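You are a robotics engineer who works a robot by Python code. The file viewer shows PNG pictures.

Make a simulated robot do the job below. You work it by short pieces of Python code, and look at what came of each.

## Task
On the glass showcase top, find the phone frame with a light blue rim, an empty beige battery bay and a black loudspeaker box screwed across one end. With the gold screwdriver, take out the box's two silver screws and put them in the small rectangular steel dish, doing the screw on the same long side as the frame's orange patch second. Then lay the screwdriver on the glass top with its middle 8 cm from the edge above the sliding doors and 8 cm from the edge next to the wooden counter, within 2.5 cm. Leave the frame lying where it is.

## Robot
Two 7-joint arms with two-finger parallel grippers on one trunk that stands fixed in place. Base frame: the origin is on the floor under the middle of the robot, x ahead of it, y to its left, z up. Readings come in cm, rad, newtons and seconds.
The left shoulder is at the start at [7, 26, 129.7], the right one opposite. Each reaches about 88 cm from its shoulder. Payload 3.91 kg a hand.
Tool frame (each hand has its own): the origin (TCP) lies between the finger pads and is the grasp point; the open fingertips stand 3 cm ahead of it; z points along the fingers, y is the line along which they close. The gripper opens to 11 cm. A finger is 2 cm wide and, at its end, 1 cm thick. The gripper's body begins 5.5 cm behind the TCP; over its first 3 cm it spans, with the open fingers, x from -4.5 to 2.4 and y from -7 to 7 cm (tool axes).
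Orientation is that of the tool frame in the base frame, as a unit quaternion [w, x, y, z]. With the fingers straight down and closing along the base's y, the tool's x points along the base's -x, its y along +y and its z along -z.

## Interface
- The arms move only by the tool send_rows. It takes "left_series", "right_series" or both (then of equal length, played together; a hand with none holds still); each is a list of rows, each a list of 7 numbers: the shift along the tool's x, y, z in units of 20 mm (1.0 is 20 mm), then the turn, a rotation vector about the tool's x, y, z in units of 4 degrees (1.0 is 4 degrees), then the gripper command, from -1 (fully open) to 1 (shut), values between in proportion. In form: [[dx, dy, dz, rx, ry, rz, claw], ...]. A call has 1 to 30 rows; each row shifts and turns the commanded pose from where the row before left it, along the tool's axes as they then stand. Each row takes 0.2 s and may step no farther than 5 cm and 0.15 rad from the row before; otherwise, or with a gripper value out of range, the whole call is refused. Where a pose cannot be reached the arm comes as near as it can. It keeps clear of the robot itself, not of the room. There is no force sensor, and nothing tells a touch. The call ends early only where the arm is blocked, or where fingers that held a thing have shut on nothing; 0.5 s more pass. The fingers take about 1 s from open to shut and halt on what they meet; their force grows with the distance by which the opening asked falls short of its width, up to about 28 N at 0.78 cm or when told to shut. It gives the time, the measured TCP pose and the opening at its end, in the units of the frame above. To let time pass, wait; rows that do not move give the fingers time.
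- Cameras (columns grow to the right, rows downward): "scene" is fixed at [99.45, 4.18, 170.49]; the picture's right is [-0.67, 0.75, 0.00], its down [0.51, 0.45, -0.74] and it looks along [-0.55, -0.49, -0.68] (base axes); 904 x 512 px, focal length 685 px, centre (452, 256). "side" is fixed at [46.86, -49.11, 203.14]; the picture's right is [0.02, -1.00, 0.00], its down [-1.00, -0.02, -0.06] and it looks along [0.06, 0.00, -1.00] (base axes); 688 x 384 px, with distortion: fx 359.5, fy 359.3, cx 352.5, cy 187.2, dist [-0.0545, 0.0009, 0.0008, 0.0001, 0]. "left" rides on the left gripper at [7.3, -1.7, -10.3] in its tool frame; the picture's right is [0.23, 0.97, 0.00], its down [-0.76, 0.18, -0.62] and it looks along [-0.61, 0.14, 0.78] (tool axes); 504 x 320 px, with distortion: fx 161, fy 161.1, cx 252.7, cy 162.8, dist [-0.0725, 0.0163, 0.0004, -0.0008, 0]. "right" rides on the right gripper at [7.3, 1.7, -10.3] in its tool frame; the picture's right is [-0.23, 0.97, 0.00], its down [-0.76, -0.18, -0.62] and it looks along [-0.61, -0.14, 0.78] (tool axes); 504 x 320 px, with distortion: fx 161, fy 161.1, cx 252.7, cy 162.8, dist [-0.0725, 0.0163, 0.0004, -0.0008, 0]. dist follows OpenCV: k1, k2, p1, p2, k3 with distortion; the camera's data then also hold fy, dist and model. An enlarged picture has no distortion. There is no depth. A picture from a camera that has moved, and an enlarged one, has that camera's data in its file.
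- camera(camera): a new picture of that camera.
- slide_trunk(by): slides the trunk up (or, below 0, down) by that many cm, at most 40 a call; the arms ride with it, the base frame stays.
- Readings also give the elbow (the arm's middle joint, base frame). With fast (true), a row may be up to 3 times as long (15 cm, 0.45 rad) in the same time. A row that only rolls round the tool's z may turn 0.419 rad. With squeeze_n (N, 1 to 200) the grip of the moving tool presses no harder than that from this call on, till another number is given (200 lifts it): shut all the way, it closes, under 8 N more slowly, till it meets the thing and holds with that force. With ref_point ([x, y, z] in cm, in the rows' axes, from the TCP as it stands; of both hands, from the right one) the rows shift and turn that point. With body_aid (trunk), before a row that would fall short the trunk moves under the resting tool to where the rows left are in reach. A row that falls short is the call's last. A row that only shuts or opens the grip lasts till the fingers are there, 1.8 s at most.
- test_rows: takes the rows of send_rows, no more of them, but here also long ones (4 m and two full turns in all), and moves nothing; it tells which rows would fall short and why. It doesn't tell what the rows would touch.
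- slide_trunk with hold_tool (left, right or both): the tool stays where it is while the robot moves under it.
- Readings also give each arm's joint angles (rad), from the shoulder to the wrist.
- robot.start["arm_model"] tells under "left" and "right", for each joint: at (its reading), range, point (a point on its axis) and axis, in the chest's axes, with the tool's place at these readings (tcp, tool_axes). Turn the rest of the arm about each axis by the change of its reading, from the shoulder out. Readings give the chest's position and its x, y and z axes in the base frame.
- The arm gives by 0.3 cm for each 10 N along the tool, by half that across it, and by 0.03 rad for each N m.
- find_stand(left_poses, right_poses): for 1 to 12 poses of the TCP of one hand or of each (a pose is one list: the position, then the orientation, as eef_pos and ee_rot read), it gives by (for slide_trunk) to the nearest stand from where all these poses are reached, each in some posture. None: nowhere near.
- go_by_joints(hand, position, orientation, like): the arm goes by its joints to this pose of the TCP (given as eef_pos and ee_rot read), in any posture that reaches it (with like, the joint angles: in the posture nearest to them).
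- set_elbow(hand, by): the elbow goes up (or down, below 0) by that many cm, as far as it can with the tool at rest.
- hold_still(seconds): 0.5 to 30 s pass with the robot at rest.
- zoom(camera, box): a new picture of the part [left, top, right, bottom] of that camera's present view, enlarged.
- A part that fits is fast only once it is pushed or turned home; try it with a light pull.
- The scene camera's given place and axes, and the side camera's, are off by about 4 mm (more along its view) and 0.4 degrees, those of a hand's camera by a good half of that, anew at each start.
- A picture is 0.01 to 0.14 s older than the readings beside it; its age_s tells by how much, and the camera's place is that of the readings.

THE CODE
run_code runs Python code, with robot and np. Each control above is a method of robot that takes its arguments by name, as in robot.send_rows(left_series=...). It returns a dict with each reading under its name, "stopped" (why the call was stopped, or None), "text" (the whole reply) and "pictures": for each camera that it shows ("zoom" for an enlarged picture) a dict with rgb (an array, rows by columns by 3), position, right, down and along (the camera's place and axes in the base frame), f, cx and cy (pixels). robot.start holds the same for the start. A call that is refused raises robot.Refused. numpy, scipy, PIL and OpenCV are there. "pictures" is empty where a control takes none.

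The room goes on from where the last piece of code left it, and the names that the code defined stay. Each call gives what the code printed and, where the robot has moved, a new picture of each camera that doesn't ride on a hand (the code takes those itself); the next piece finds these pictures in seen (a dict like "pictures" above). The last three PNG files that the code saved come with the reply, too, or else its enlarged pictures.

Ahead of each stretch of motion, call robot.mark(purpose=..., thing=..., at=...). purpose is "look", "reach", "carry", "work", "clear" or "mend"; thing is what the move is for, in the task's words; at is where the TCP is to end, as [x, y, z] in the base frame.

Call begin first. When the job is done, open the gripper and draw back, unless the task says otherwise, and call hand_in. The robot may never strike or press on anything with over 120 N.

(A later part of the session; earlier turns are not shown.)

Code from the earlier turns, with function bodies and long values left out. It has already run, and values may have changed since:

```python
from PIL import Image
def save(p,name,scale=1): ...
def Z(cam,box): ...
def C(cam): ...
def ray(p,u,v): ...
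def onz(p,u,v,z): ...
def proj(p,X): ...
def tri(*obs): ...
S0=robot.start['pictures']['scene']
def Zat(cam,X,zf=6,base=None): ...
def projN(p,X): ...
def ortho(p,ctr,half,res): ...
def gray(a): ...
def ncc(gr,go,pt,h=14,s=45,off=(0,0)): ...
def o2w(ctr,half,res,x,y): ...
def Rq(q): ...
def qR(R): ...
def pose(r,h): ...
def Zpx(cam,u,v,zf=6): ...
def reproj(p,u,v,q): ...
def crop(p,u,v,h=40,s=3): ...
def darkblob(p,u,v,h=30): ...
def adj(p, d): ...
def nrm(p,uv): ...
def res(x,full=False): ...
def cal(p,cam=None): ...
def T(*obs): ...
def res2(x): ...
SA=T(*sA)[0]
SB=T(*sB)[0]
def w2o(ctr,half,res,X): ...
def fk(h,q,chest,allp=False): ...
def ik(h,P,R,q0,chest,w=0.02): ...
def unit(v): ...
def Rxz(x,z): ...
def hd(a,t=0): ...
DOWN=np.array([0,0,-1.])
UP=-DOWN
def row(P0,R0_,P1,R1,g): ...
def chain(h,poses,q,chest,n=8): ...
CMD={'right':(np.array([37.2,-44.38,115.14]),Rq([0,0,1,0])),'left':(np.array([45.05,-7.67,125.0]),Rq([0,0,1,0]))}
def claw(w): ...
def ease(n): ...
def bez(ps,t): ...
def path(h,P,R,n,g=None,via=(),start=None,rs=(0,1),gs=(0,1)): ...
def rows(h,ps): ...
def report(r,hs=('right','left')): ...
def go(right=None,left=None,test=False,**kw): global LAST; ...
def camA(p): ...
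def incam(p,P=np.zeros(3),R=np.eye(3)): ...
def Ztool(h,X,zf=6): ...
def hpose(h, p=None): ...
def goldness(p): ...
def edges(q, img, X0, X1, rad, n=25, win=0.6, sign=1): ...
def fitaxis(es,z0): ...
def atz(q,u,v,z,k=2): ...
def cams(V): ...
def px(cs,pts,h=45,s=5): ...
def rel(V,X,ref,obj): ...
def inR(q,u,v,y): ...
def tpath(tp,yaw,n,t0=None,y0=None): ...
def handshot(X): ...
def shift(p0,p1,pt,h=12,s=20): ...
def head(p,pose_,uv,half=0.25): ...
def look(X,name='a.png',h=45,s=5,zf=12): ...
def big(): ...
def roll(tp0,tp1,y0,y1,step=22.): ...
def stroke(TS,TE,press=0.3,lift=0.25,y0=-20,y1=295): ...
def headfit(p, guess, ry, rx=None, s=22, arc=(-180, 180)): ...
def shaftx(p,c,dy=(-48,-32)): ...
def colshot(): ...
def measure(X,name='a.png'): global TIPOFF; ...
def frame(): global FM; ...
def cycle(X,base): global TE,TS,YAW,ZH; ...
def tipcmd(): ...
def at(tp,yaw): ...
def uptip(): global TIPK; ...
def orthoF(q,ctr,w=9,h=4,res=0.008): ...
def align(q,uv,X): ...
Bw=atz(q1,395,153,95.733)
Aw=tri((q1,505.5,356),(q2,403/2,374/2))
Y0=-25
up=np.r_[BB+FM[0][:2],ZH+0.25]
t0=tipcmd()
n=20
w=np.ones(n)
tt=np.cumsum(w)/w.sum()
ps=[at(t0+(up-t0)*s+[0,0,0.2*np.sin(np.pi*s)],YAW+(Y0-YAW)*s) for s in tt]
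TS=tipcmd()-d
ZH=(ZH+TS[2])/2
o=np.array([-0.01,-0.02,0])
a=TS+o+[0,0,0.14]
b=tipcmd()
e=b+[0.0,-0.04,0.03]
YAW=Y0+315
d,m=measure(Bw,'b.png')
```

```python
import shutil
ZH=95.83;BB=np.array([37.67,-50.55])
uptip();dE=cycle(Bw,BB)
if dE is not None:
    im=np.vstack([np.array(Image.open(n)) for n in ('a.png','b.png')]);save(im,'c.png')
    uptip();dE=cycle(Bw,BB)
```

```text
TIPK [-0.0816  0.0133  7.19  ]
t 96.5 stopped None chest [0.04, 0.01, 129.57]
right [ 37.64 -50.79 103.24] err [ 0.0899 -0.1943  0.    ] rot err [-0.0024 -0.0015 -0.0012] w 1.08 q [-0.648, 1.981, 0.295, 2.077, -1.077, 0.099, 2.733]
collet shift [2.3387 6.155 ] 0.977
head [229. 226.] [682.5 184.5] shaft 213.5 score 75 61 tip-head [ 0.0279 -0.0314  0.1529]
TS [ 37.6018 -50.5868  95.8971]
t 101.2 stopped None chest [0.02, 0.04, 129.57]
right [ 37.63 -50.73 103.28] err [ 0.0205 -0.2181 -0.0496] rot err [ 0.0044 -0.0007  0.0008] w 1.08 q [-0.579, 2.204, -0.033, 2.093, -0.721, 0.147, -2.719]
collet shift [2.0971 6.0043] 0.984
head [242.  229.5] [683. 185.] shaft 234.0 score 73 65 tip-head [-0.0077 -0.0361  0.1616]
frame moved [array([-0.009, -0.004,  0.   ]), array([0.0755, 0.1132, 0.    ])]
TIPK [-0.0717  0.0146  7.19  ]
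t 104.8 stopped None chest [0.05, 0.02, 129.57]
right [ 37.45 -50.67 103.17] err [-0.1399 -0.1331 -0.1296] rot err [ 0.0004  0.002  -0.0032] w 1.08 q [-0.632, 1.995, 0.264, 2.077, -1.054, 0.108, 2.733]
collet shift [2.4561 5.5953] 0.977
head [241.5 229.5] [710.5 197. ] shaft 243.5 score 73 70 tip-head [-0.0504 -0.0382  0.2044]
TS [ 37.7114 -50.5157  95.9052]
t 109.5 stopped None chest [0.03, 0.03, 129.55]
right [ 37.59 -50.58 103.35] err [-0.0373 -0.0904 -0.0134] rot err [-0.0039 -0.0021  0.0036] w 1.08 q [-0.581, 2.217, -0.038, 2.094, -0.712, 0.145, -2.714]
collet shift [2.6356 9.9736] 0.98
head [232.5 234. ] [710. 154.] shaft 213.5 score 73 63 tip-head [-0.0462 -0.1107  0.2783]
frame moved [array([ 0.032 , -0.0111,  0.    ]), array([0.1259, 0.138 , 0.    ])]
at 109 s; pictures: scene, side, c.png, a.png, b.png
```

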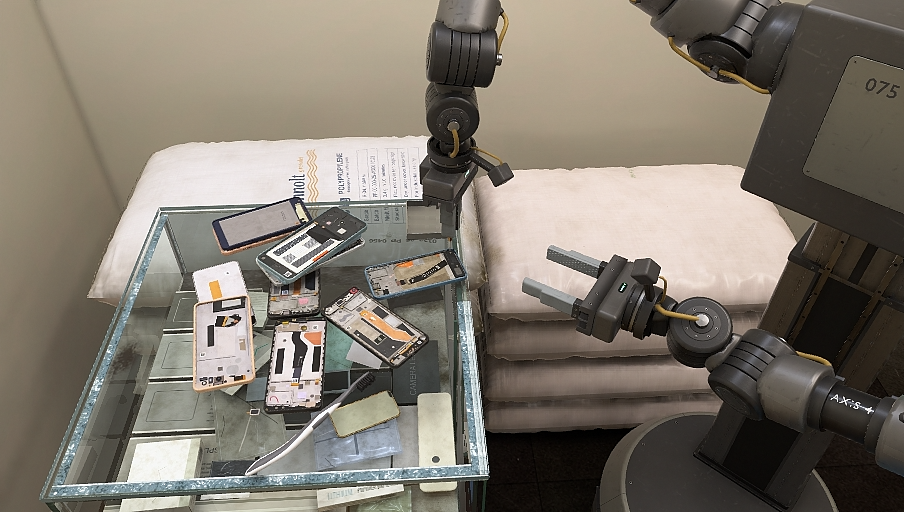

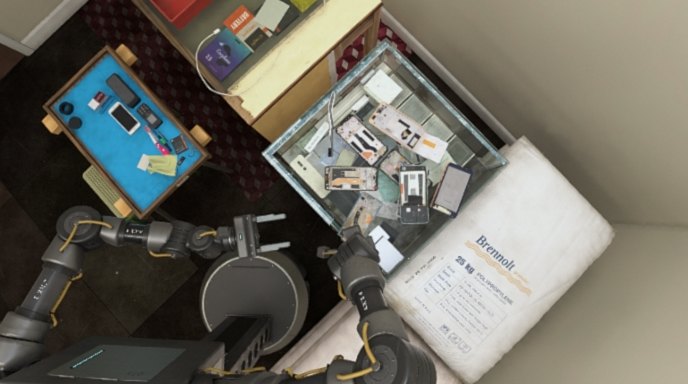

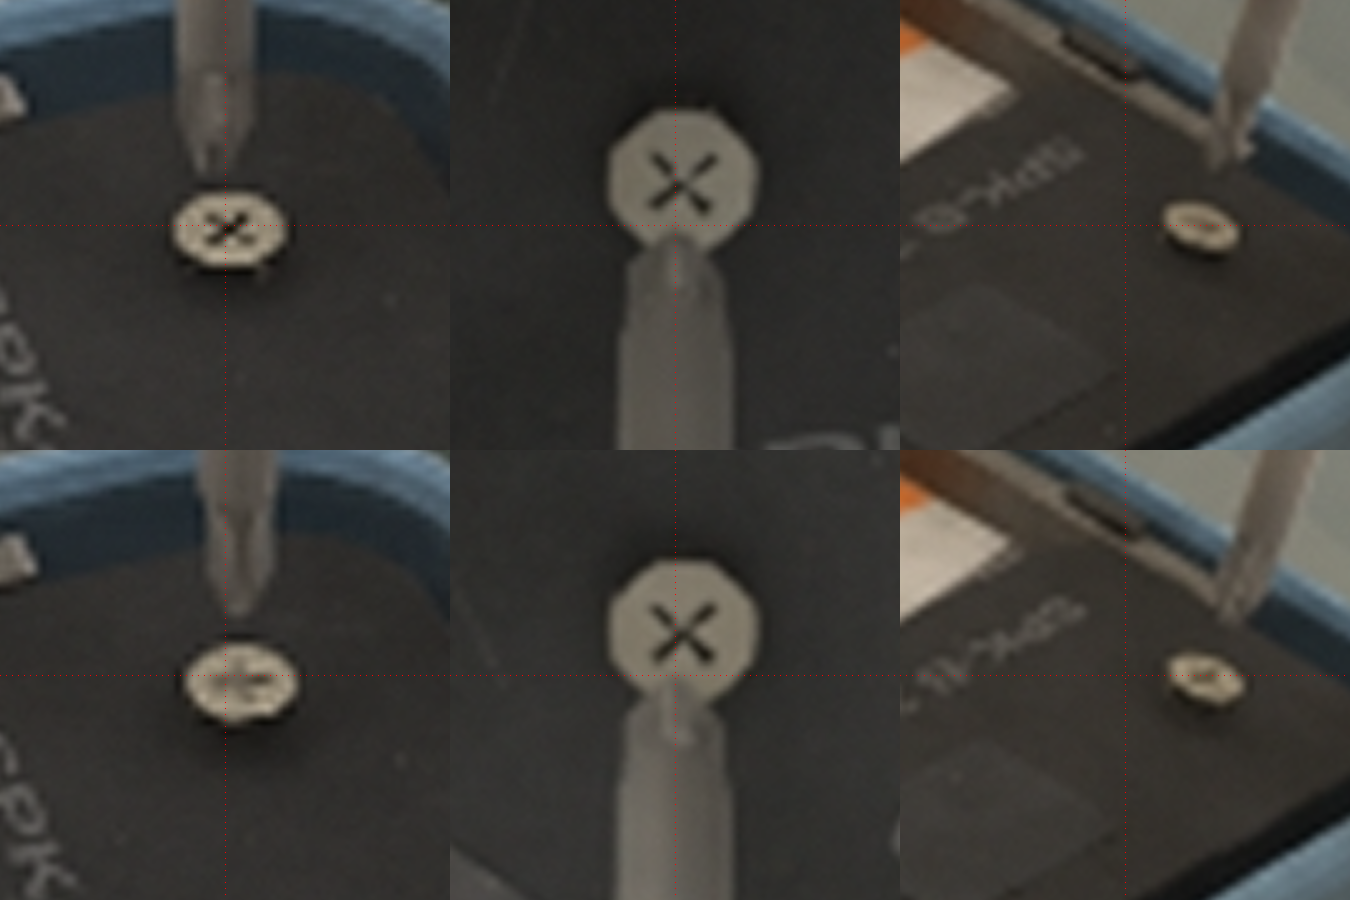

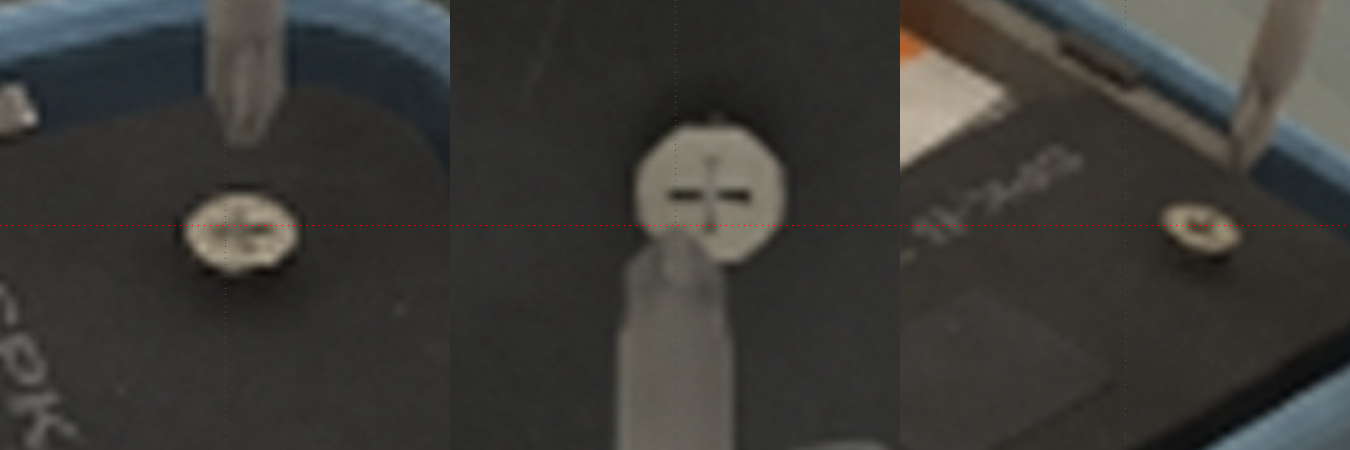

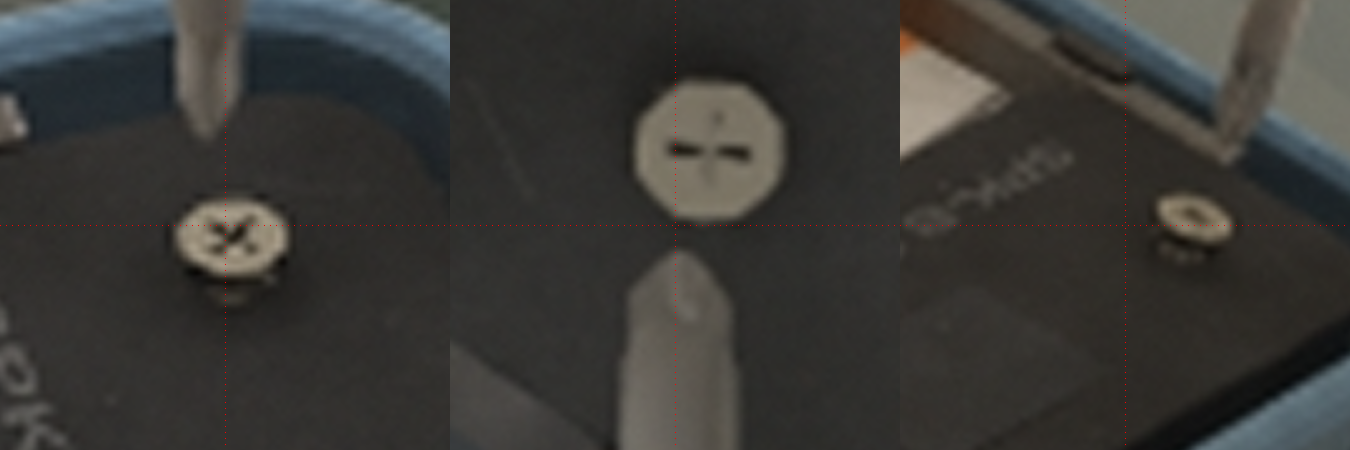

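```python
uptip();dE=cycle(Bw,BB)
if dE is not None:
    im=np.vstack([np.array(Image.open(n)) for n in ('a.png','b.png')]);save(im,'c.png')
    uptip();dE=cycle(Bw,BB)
```

```text
TIPK [-0.1267  0.0087  7.19  ]
t 113.1 stopped None chest [0.07, 0.02, 129.55]
right [ 37.64 -50.65 103.28] err [ 0.0564 -0.1345 -0.0534] rot err [-0.0009 -0.0039 -0.0032] w 1.08 q [-0.63, 1.997, 0.262, 2.08, -1.049, 0.103, 2.738]
collet shift [3.171  9.3662] 0.972
head [232.5 234. ] [691. 204.] shaft 213.5 score 72 66 tip-head [ 0.0311 -0.0412  0.1432]
TS [ 37.6709 -50.5199  96.0002]
t 117.6 stopped None chest [0.04, 0.04, 129.56]
right [ 37.6  -50.47 103.44] err [-0.0345 -0.0305  0.0122] rot err [ 0.0038 -0.0051  0.0019] w 1.08 q [-0.574, 2.215, -0.045, 2.098, -0.709, 0.148, -2.714]
collet shift [2.576  7.9146] 0.983
head [244.  221.5] [704.5 216. ] shaft 273.5 score 70 59 tip-head [-0.0557  0.0562  0.2935]
frame moved [array([0.0083, 0.0413, 0.    ]), array([0.0947, 0.1579, 0.    ])]
TIPK [-0.0988  0.0146  7.19  ]
t 121.2 stopped None chest [0.06, 0.01, 129.56]
right [ 37.65 -50.52 103.45] err [ 0.0674 -0.0399  0.0522] rot err [-0.0024 -0.0015 -0.0012] w 1.08 q [-0.627, 2.004, 0.257, 2.084, -1.047, 0.105, 2.742]
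collet shift [2.9534 8.1322] 0.972
head [244.  221.5] [664.5 176.5] shaft 236.0 score 69 70 tip-head [0.046  0.0117 0.2826]
TS [ 37.6322 -50.5204  95.9251]
t 125.8 stopped None chest [0.02, 0.04, 129.55]
right [ 37.52 -50.63 103.31] err [-0.1067 -0.1885 -0.1125] rot err [ 0.0028  0.0005 -0.0009] w 1.08 q [-0.578, 2.231, -0.059, 2.094, -0.688, 0.154, -2.709]
collet shift [2.1871 7.2661] 0.986
head [219.  197.5] [715. 225.] shaft 196.0 score 74 61 tip-head [-0.0596 -0.1364 -0.201 ]
frame moved [array([-0.0512, -0.0717,  0.    ]), array([0.1207, 0.17  , 0.    ])]
at 126 s; pictures: scene, side, c.png, a.png, b.png
```

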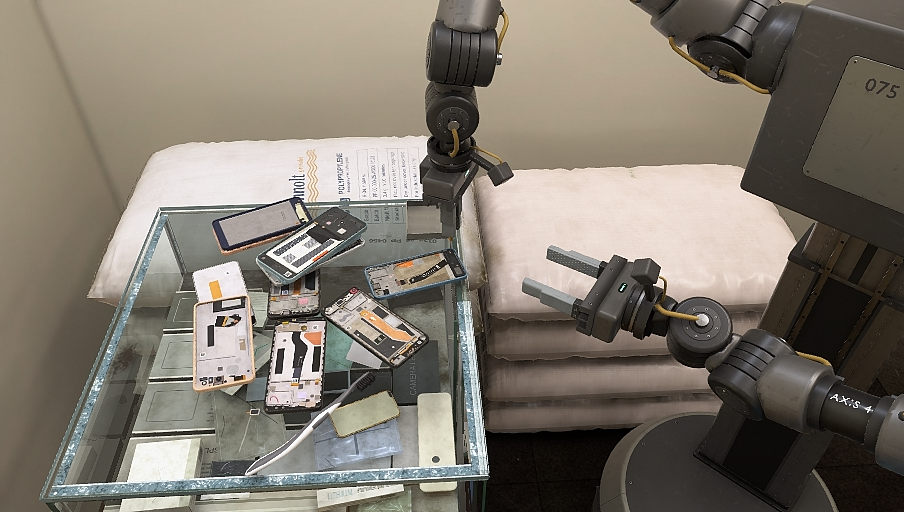

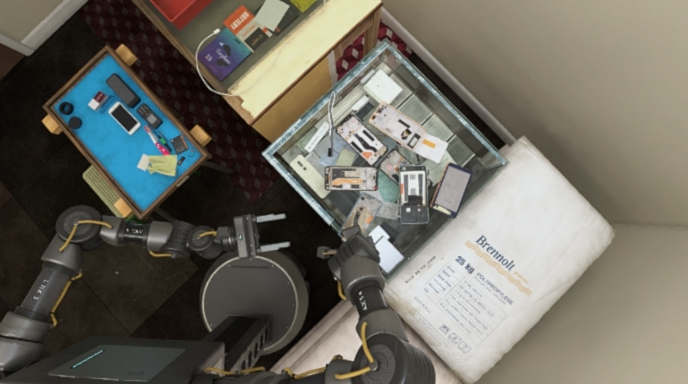

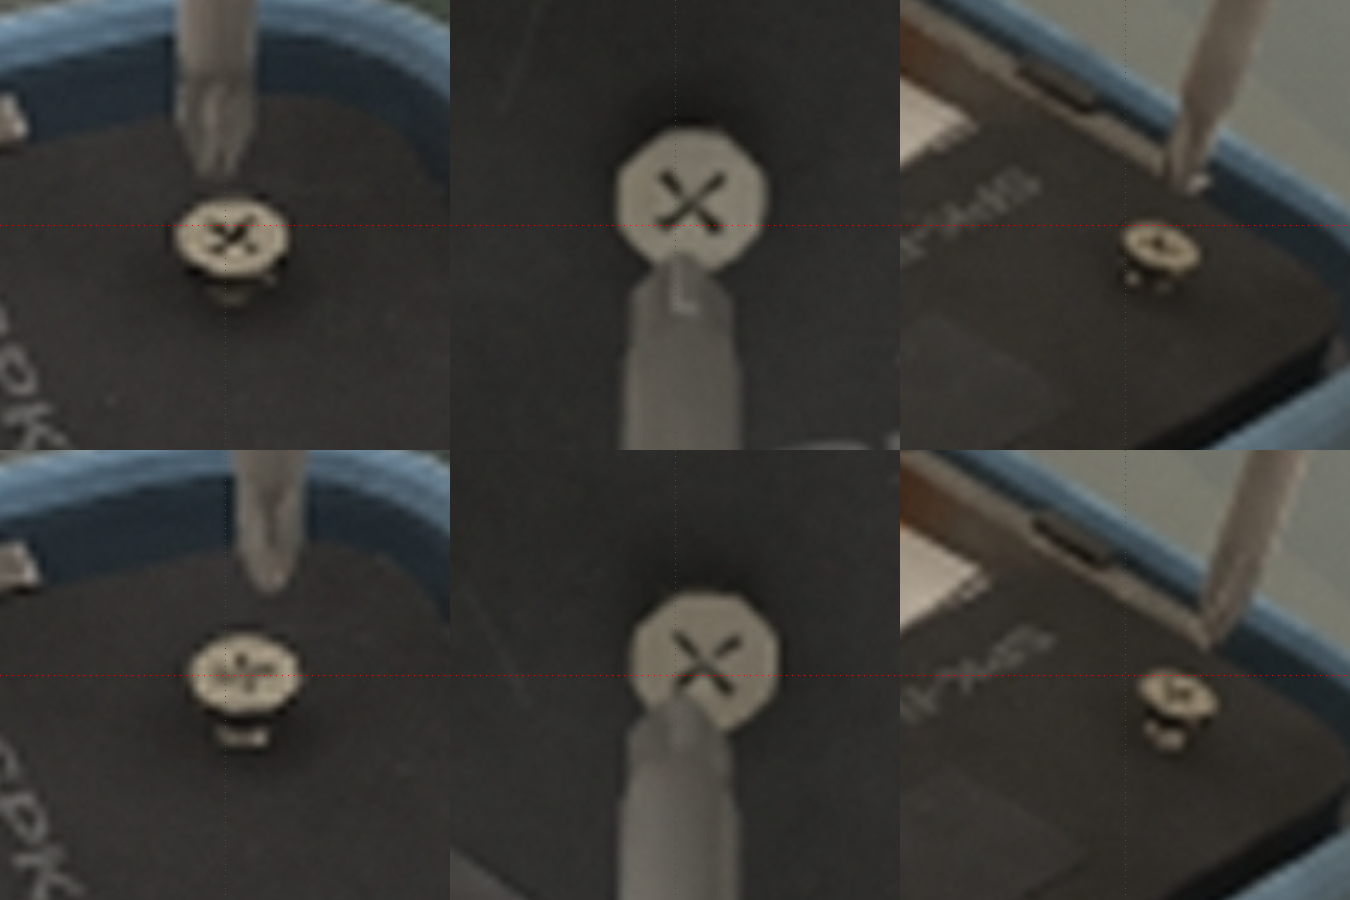

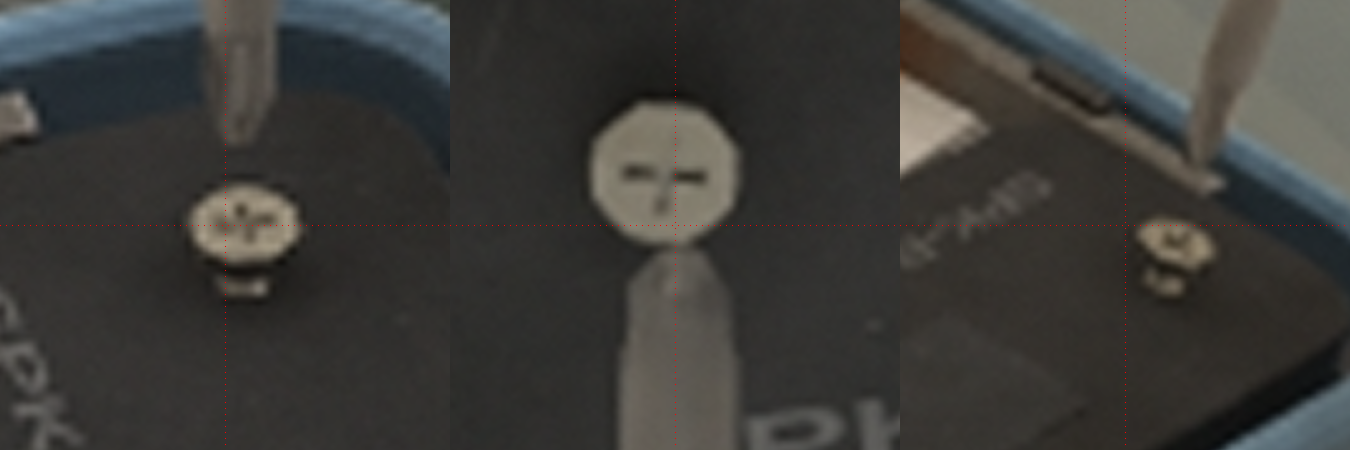

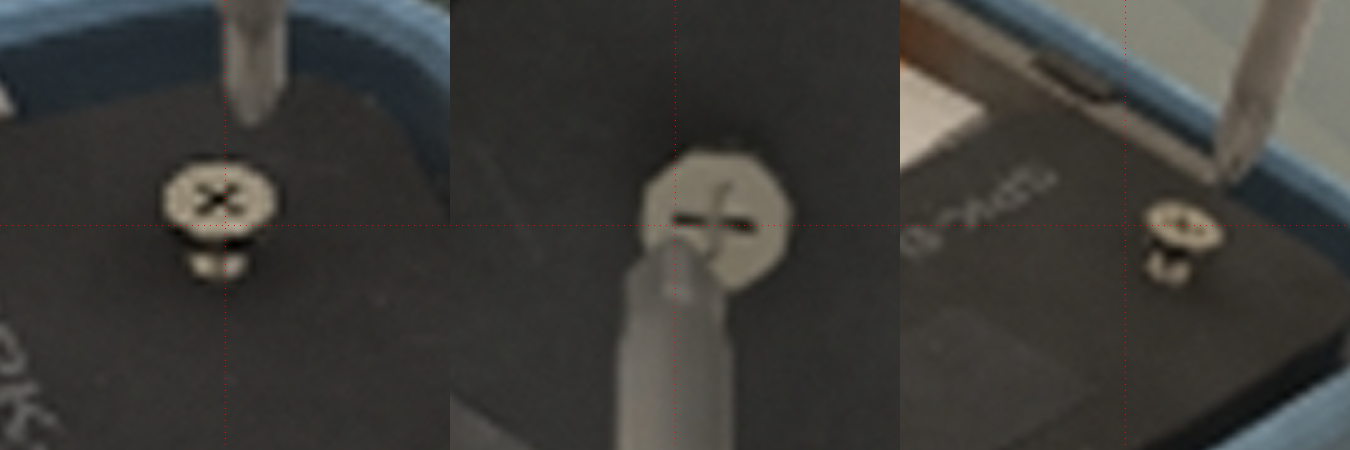

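```python
def shaftx(p,c,dy=(-40,-26)):
    f=p['rgb'].astype(float);g=(f[...,0]-0.6*f[...,2])[int(c[1]+dy[0]):int(c[1]+dy[1])].mean(0);g=np.clip(g,22,42)
    xs=c[0]+np.arange(-12,12,.1);I=lambda x:np.interp(x-.5,np.arange(len(g)),g)
    m=I(xs-6.5)-I(xs-9)+I(xs+6.5)-I(xs+9);return xs[np.argmax(m)]
uptip();up=np.r_[BB+FM[0][:2],ZH+0.22]
go(right=roll(tipcmd(),up,YAW,Y0));YAW=Y0
d,m=measure(Bw,'a.png');print(tipcmd()-d,ZH)
```

```text
TIPK [-0.0889  0.0117  7.19  ]
t 129.5 stopped None chest [0.04, 0.0, 129.55]
right [ 37.5  -50.8  103.37] err [-0.0333 -0.2052 -0.0225] rot err [ 0.0004  0.002  -0.0012] w 1.08 q [-0.621, 2.004, 0.248, 2.08, -1.044, 0.11, 2.737]
collet shift [2.443  6.8634] 0.976
head [219.  197.5] [724.5 189.5] shaft 210.5 score 73 69 tip-head [-0.0499 -0.0758  0.2283]
[ 37.6687 -50.5459  95.9742] 95.98245026037084
at 130 s; pictures: scene, side, a.png
```

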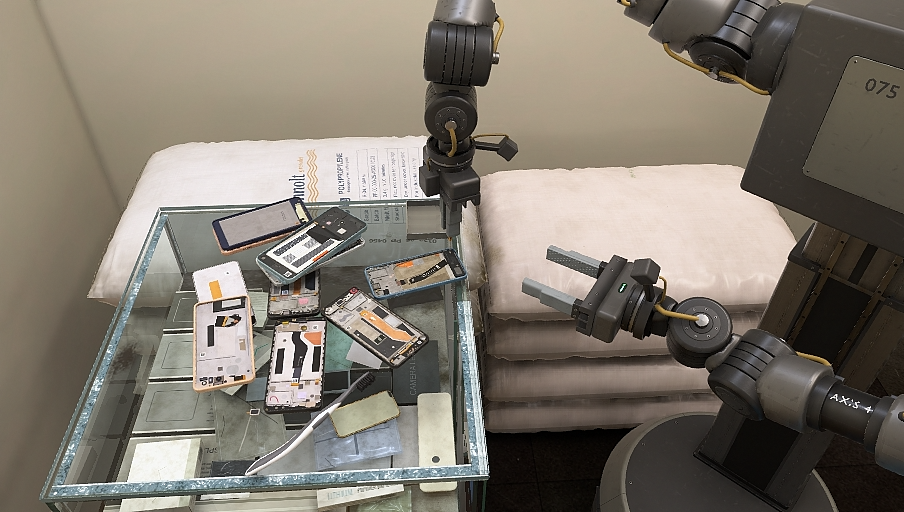

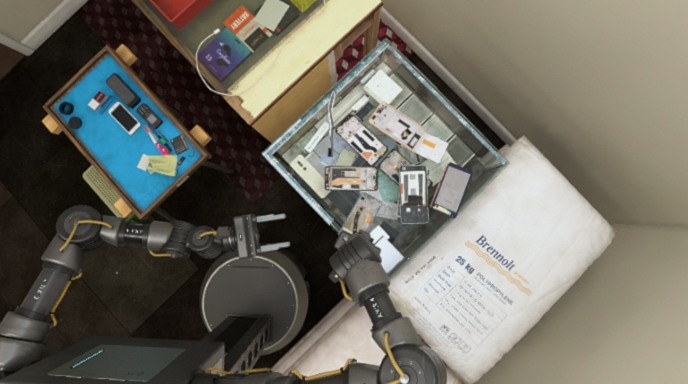

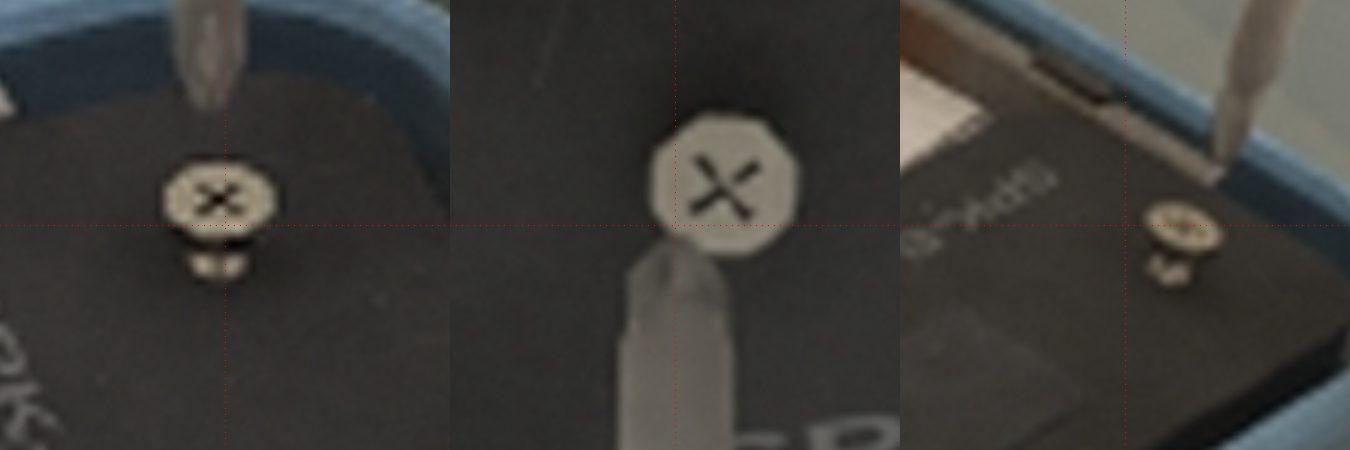

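```python
def screws(name='c.png'):
    Lb=dict(C('left'),cam='left');M=(SA+SB)/2
    z1=Zat('scene',M,16,cal(S0));z2=Zat('left',M,14,cal(Lb));return z1,z2
SS0=screws()
TS=tipcmd()-d;TE=np.r_[BB+FM[0][:2]*0.5,ZH+0.02]
go(right=stroke(TS,TE,y0=Y0,y1=Y0+318));YAW=Y0+318
d,m=measure(Bw,'a.png');frame()
SS1=screws()
save(np.hstack([SS0[0]['rgb'][:,250:650],SS1[0]['rgb'][:,250:650]]),'b.png',1.6);save(np.vstack([SS0[1]['rgb'][70:260],SS1[1]['rgb'][70:260]]),'c.png',2.4)
```

```text
t 134.3 stopped None chest [0.02, -0.03, 129.57]
right [ 37.56 -50.61 103.4 ] err [-0.0389 -0.1014 -0.0425] rot err [-0.0028 -0.0006  0.    ] w 1.08 q [-0.578, 2.239, -0.07, 2.096, -0.675, 0.152, -2.758]
collet shift [1.8154 4.5435] 0.987
head [228.5 205.5] [697.5 196.5] shaft 250.5 score 70 63 tip-head [-0.0514  0.0331  0.2344]
frame moved [array([-0.0336,  0.0135,  0.    ]), array([0.1101, 0.2089, 0.    ])]
at 134 s; pictures: scene, side, a.png, b.png, c.png
```

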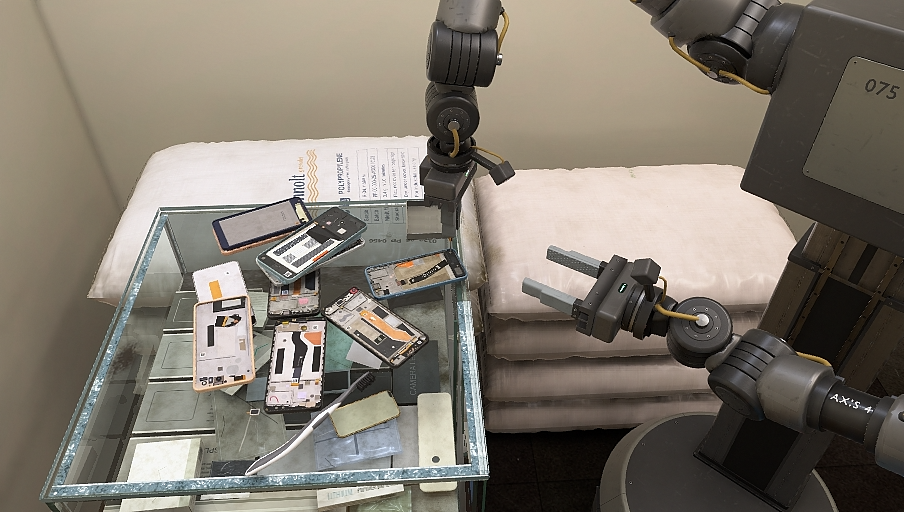

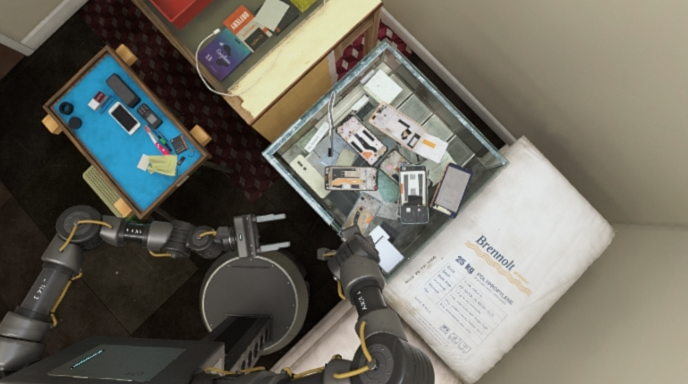

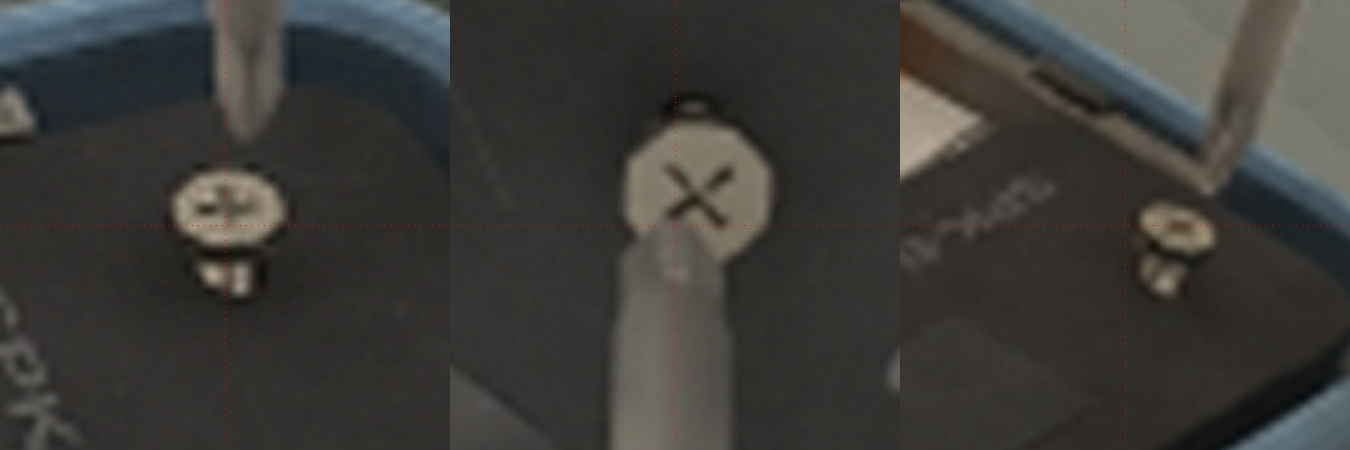

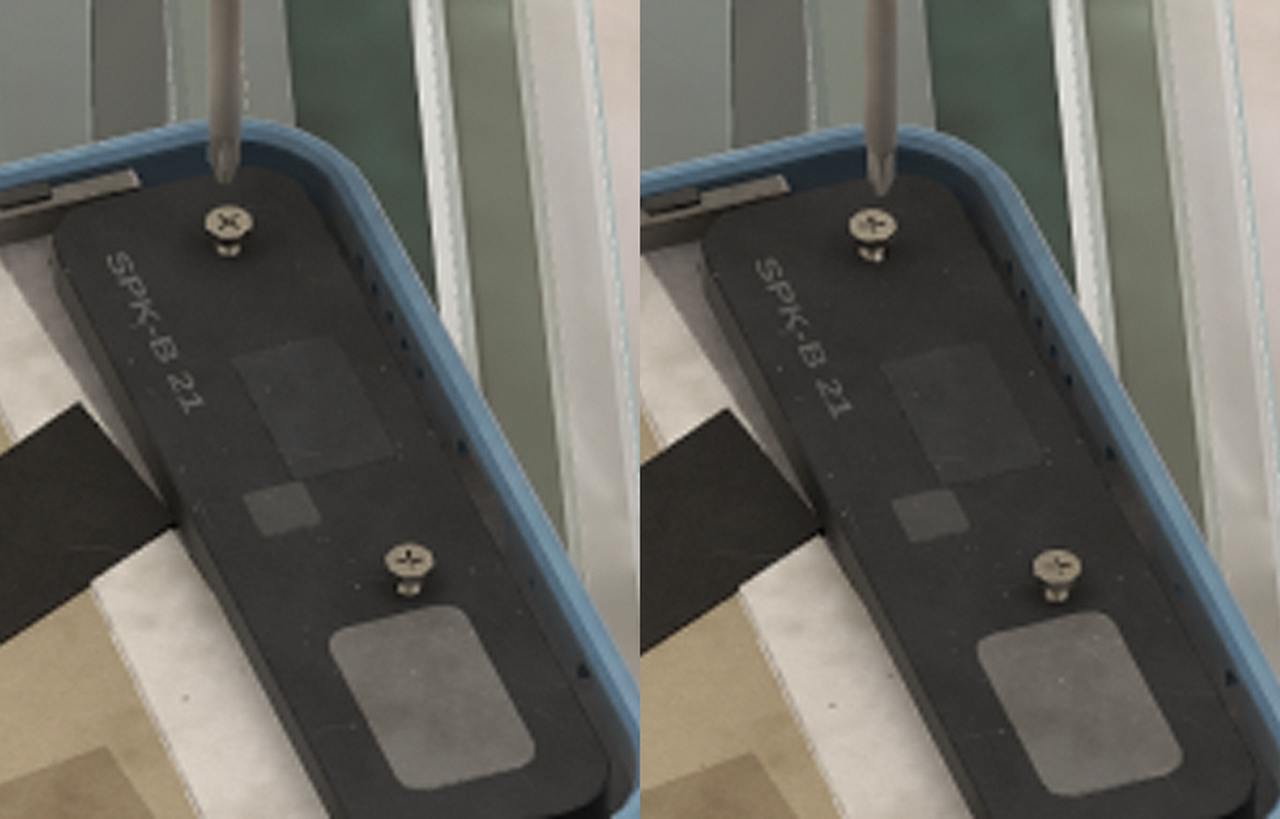

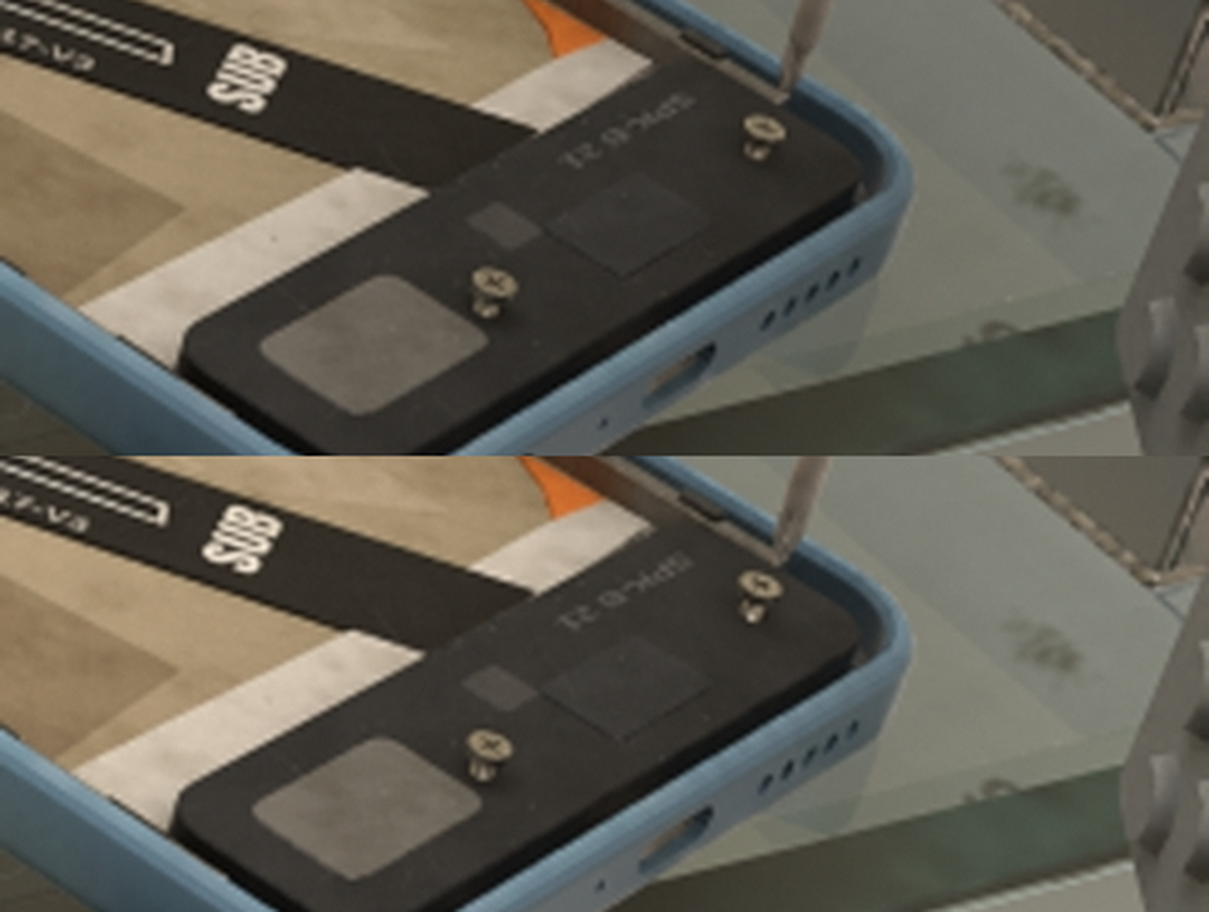

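```python
G=np.array([46,-35,107.]);zl=hd(-70)
Rv=(G+[0,0,4.2],Rxz(-hd(221),DOWN));Lv=(G-zl*2.15,Rxz(UP,zl))
robot.mark(purpose='carry',thing='gold screwdriver',at=list(map(float,Rv[0])))
P=CMD['right'][0]
pr=path('right',*Rv,15,via=[P+[0,0,6]])
pl=path('left',Lv[0]-zl*3,Lv[1],15,claw(2.6))
r=go(right=pr,left=pl)
if r:
    a=Zat('scene',G+[0,0,1],6,S0);c=Ztool('left',[0,0,5],4)
    save(a,'a.png');save(c,'c.png',2)
```

```text
t 137.9 stopped None chest [0.02, -0.04, 129.61]
right [ 45.97 -35.   111.18] err [-0.03  0.   -0.02] rot err [-0.0007  0.0019 -0.0006] w 1.08 q [-0.794, 2.428, 0.63, 2.079, -0.984, 0.323, -1.1]
left [ 44.43 -30.07 107.09] err [0.1914 0.0906 0.09  ] rot err [ 0.0031 -0.0005 -0.0084] w 2.58 q [1.115, -0.141, -1.876, 1.513, 0.459, -0.396, -2.049]
at 138 s; pictures: scene, side, a.png, c.png
```

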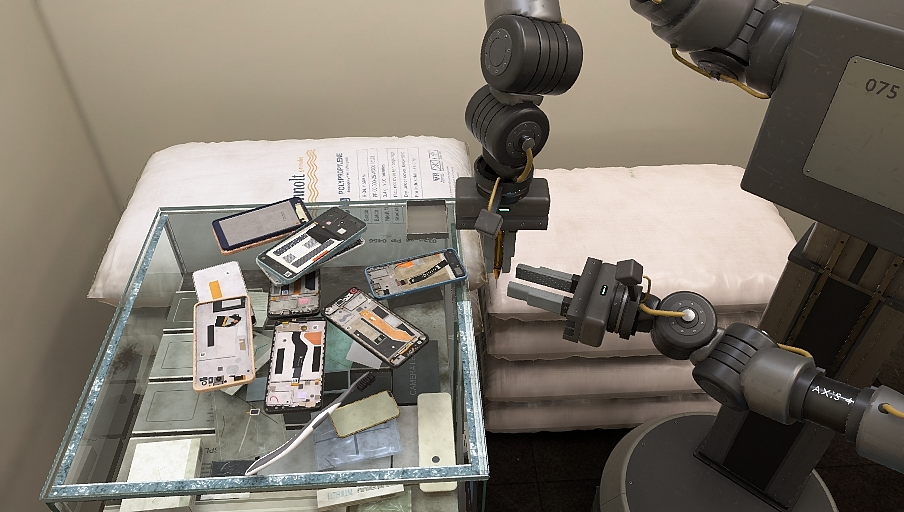

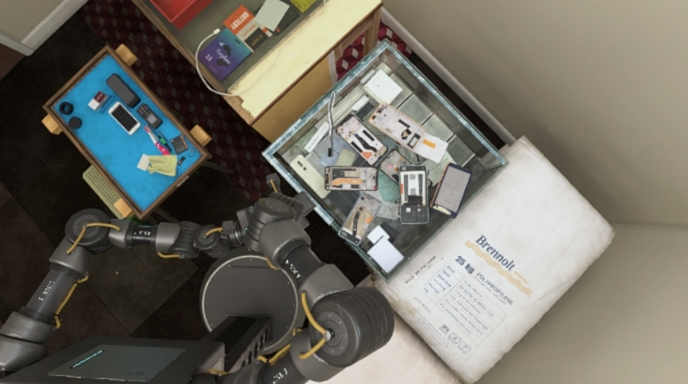

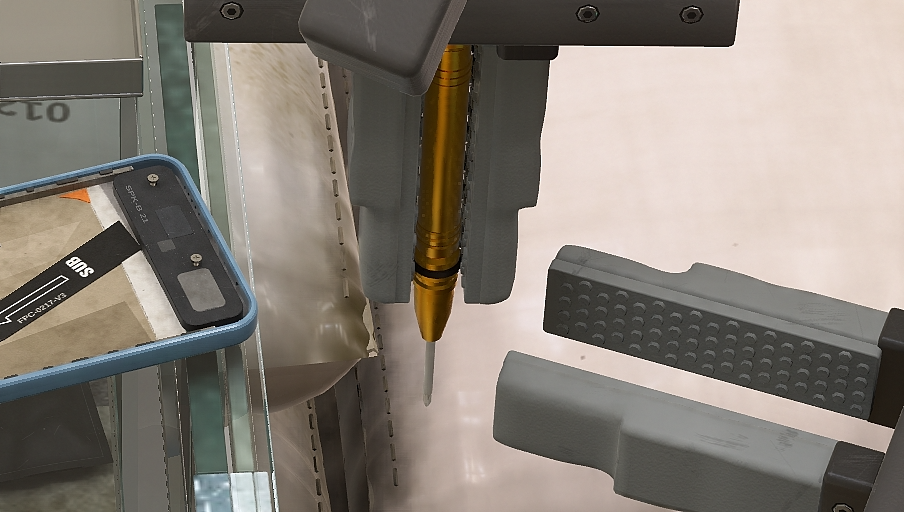

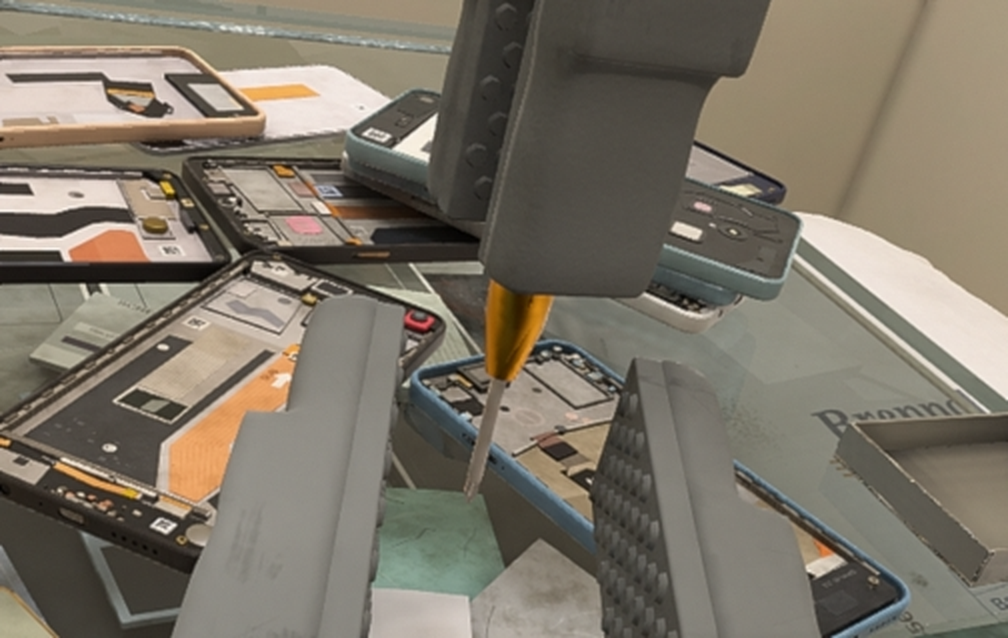

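```python
PLm,RLm=hpose('left');cl=incam(c,PLm,RLm)
tip=tri((cal(a),427,406),(cl,469/2,502/2));co=tri((cal(a),431,336),(cl,501/2,374/2))
tl_,cl_=RLm.T@(tip[0]-PLm),RLm.T@(co[0]-PLm);print(tip,co,tl_,cl_)
assert abs(cl_[1])<0.3 and -3.2<tl_[0]<-2.6 and 4.7<cl_[2]<5.5
P,R=CMD['left'];Lg=P+R@[tl_[0]+2.95,cl_[1],cl_[2]-2.0]
robot.mark(purpose='reach',thing='gold screwdriver',at=list(map(float,Lg)))
r=go(left=path('left',Lg,R,4,claw(2.0))+[(Lg,R,1.)])
a=Zat('scene',G+[0,0,1],6,S0);save(a,'a.png')
c=Ztool('left',[0,1,3],3);save(c,'c.png',2)
z1=Zat('scene',(SA+SB)/2,12,cal(S0));q1=cal(z1)
HA=atz(q1,*headfit(z1,proj(q1,Aw[0]),8.2,11.6)[0],95.885);HB=atz(q1,*headfit(z1,proj(q1,Bw+[0,0,.15]),8.2,11.6)[0],95.885);print(HA,HB)
```

```text
(array([ 45.954 , -35.0245, 103.9863]), [0.038, 0.038]) (array([ 45.9677, -35.0277, 106.2136]), [0.035, 0.035]) [-3.0967  0.159   5.2336] [-0.8695  0.1434  5.238 ]
t 139.7 stopped None chest [0.03, -0.06, 129.61]
left [ 45.25 -33.2  106.98] err [0.0387 0.0523 0.1267] rot err [ 0.0031 -0.0005  0.0018] w 0.72 q [1.103, -0.225, -1.855, 1.372, 0.422, -0.353, -2.012]
[ 39.3494 -47.7006  95.885 ] [ 37.778  -50.6444  95.885 ]
at 140 s; pictures: scene, side, a.png, c.png
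```

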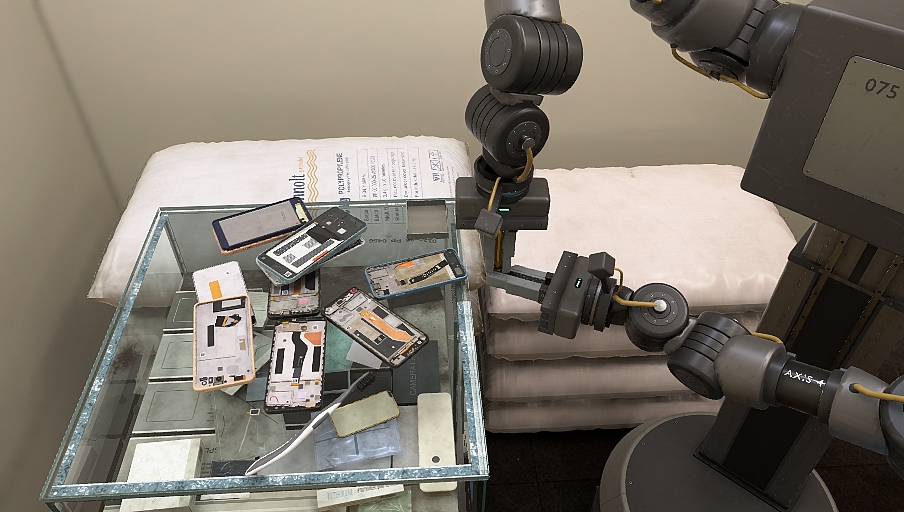

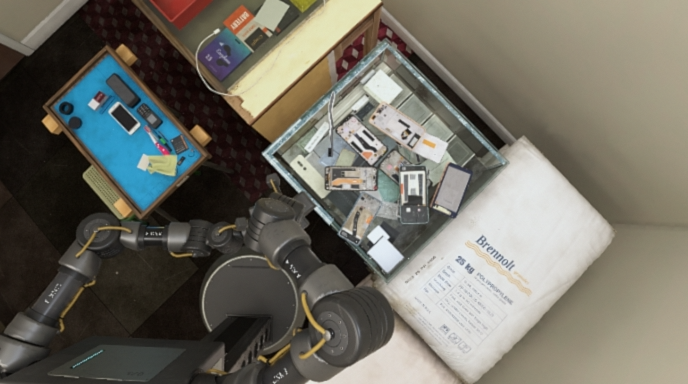

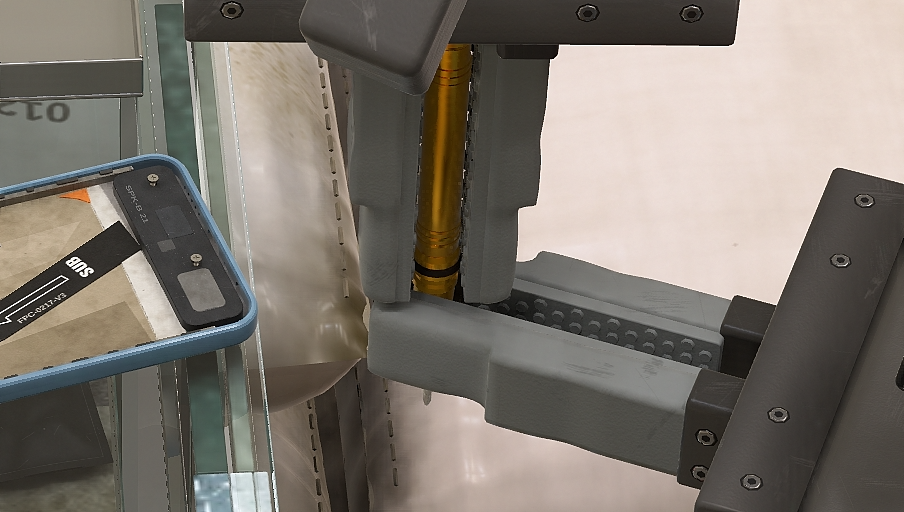

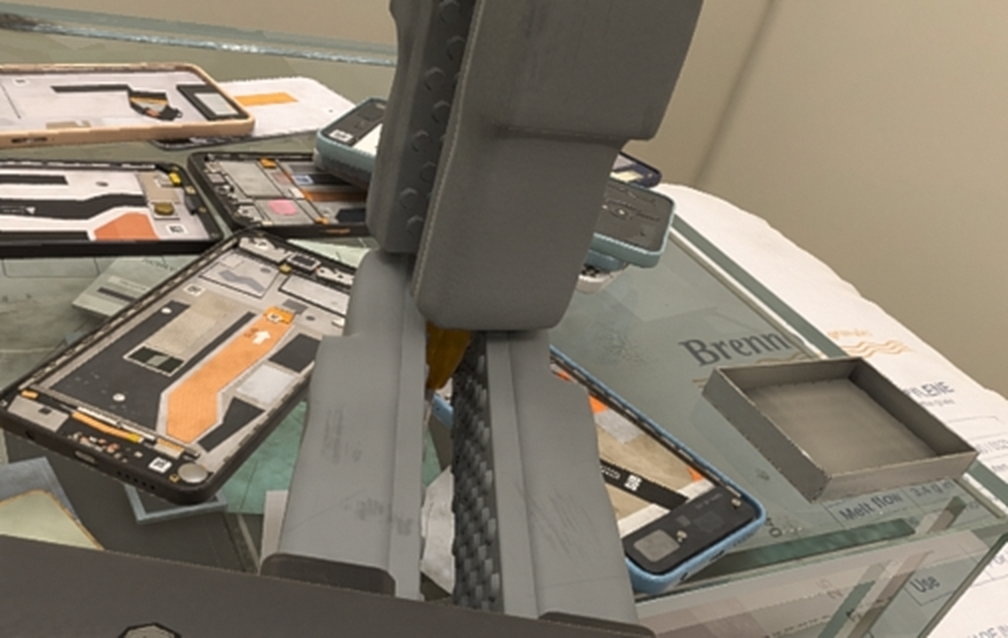

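```python
P,R=CMD['right'];Ph=np.r_[HA[:2]+[-0.03,-0.03],99.25]
robot.mark(purpose='reach',thing='first silver screw',at=[float(Ph[0]),float(Ph[1]),98.75])
g=claw(2.5)
pr=[(P,R,g)]+path('right',Ph,R,14,claw(1.3),via=[P+hd(221)*8+[0,0,1],np.r_[Ph[:2],111]],start=(P,R,g),gs=(0.45,0.9))
r=go(right=pr)
def look2(X,name='a.png',h=112,s=2):
    a=Zat('scene',X,12,cal(S0));b=Ztool('right',[0,0,3],8);Lb=dict(C('left'),cam='left');c=Zat('left',X,12,cal(Lb))
    cs=[proj(cal(a),X),proj(incam(b),[0,0,3]),proj(cal(c),X)]
    save(np.clip(np.hstack([crop(p,*k,h,s) for p,k in zip((a,b,c),cs)])*1.4,0,255).astype(np.uint8),name)
    return (a,b,c),cs
V,cs=look2(HA)
```

```text
t 143.6 stopped None chest [0.01, -0.02, 129.76]
right [ 39.2  -47.9   99.16] err [-0.1194 -0.1694 -0.09  ] rot err [-0.0012 -0.0026  0.002 ] w 1.34 q [-0.881, 2.068, 0.382, 2.059, -0.937, 0.028, -1.484]
at 144 s; pictures: scene, side, a.png
```

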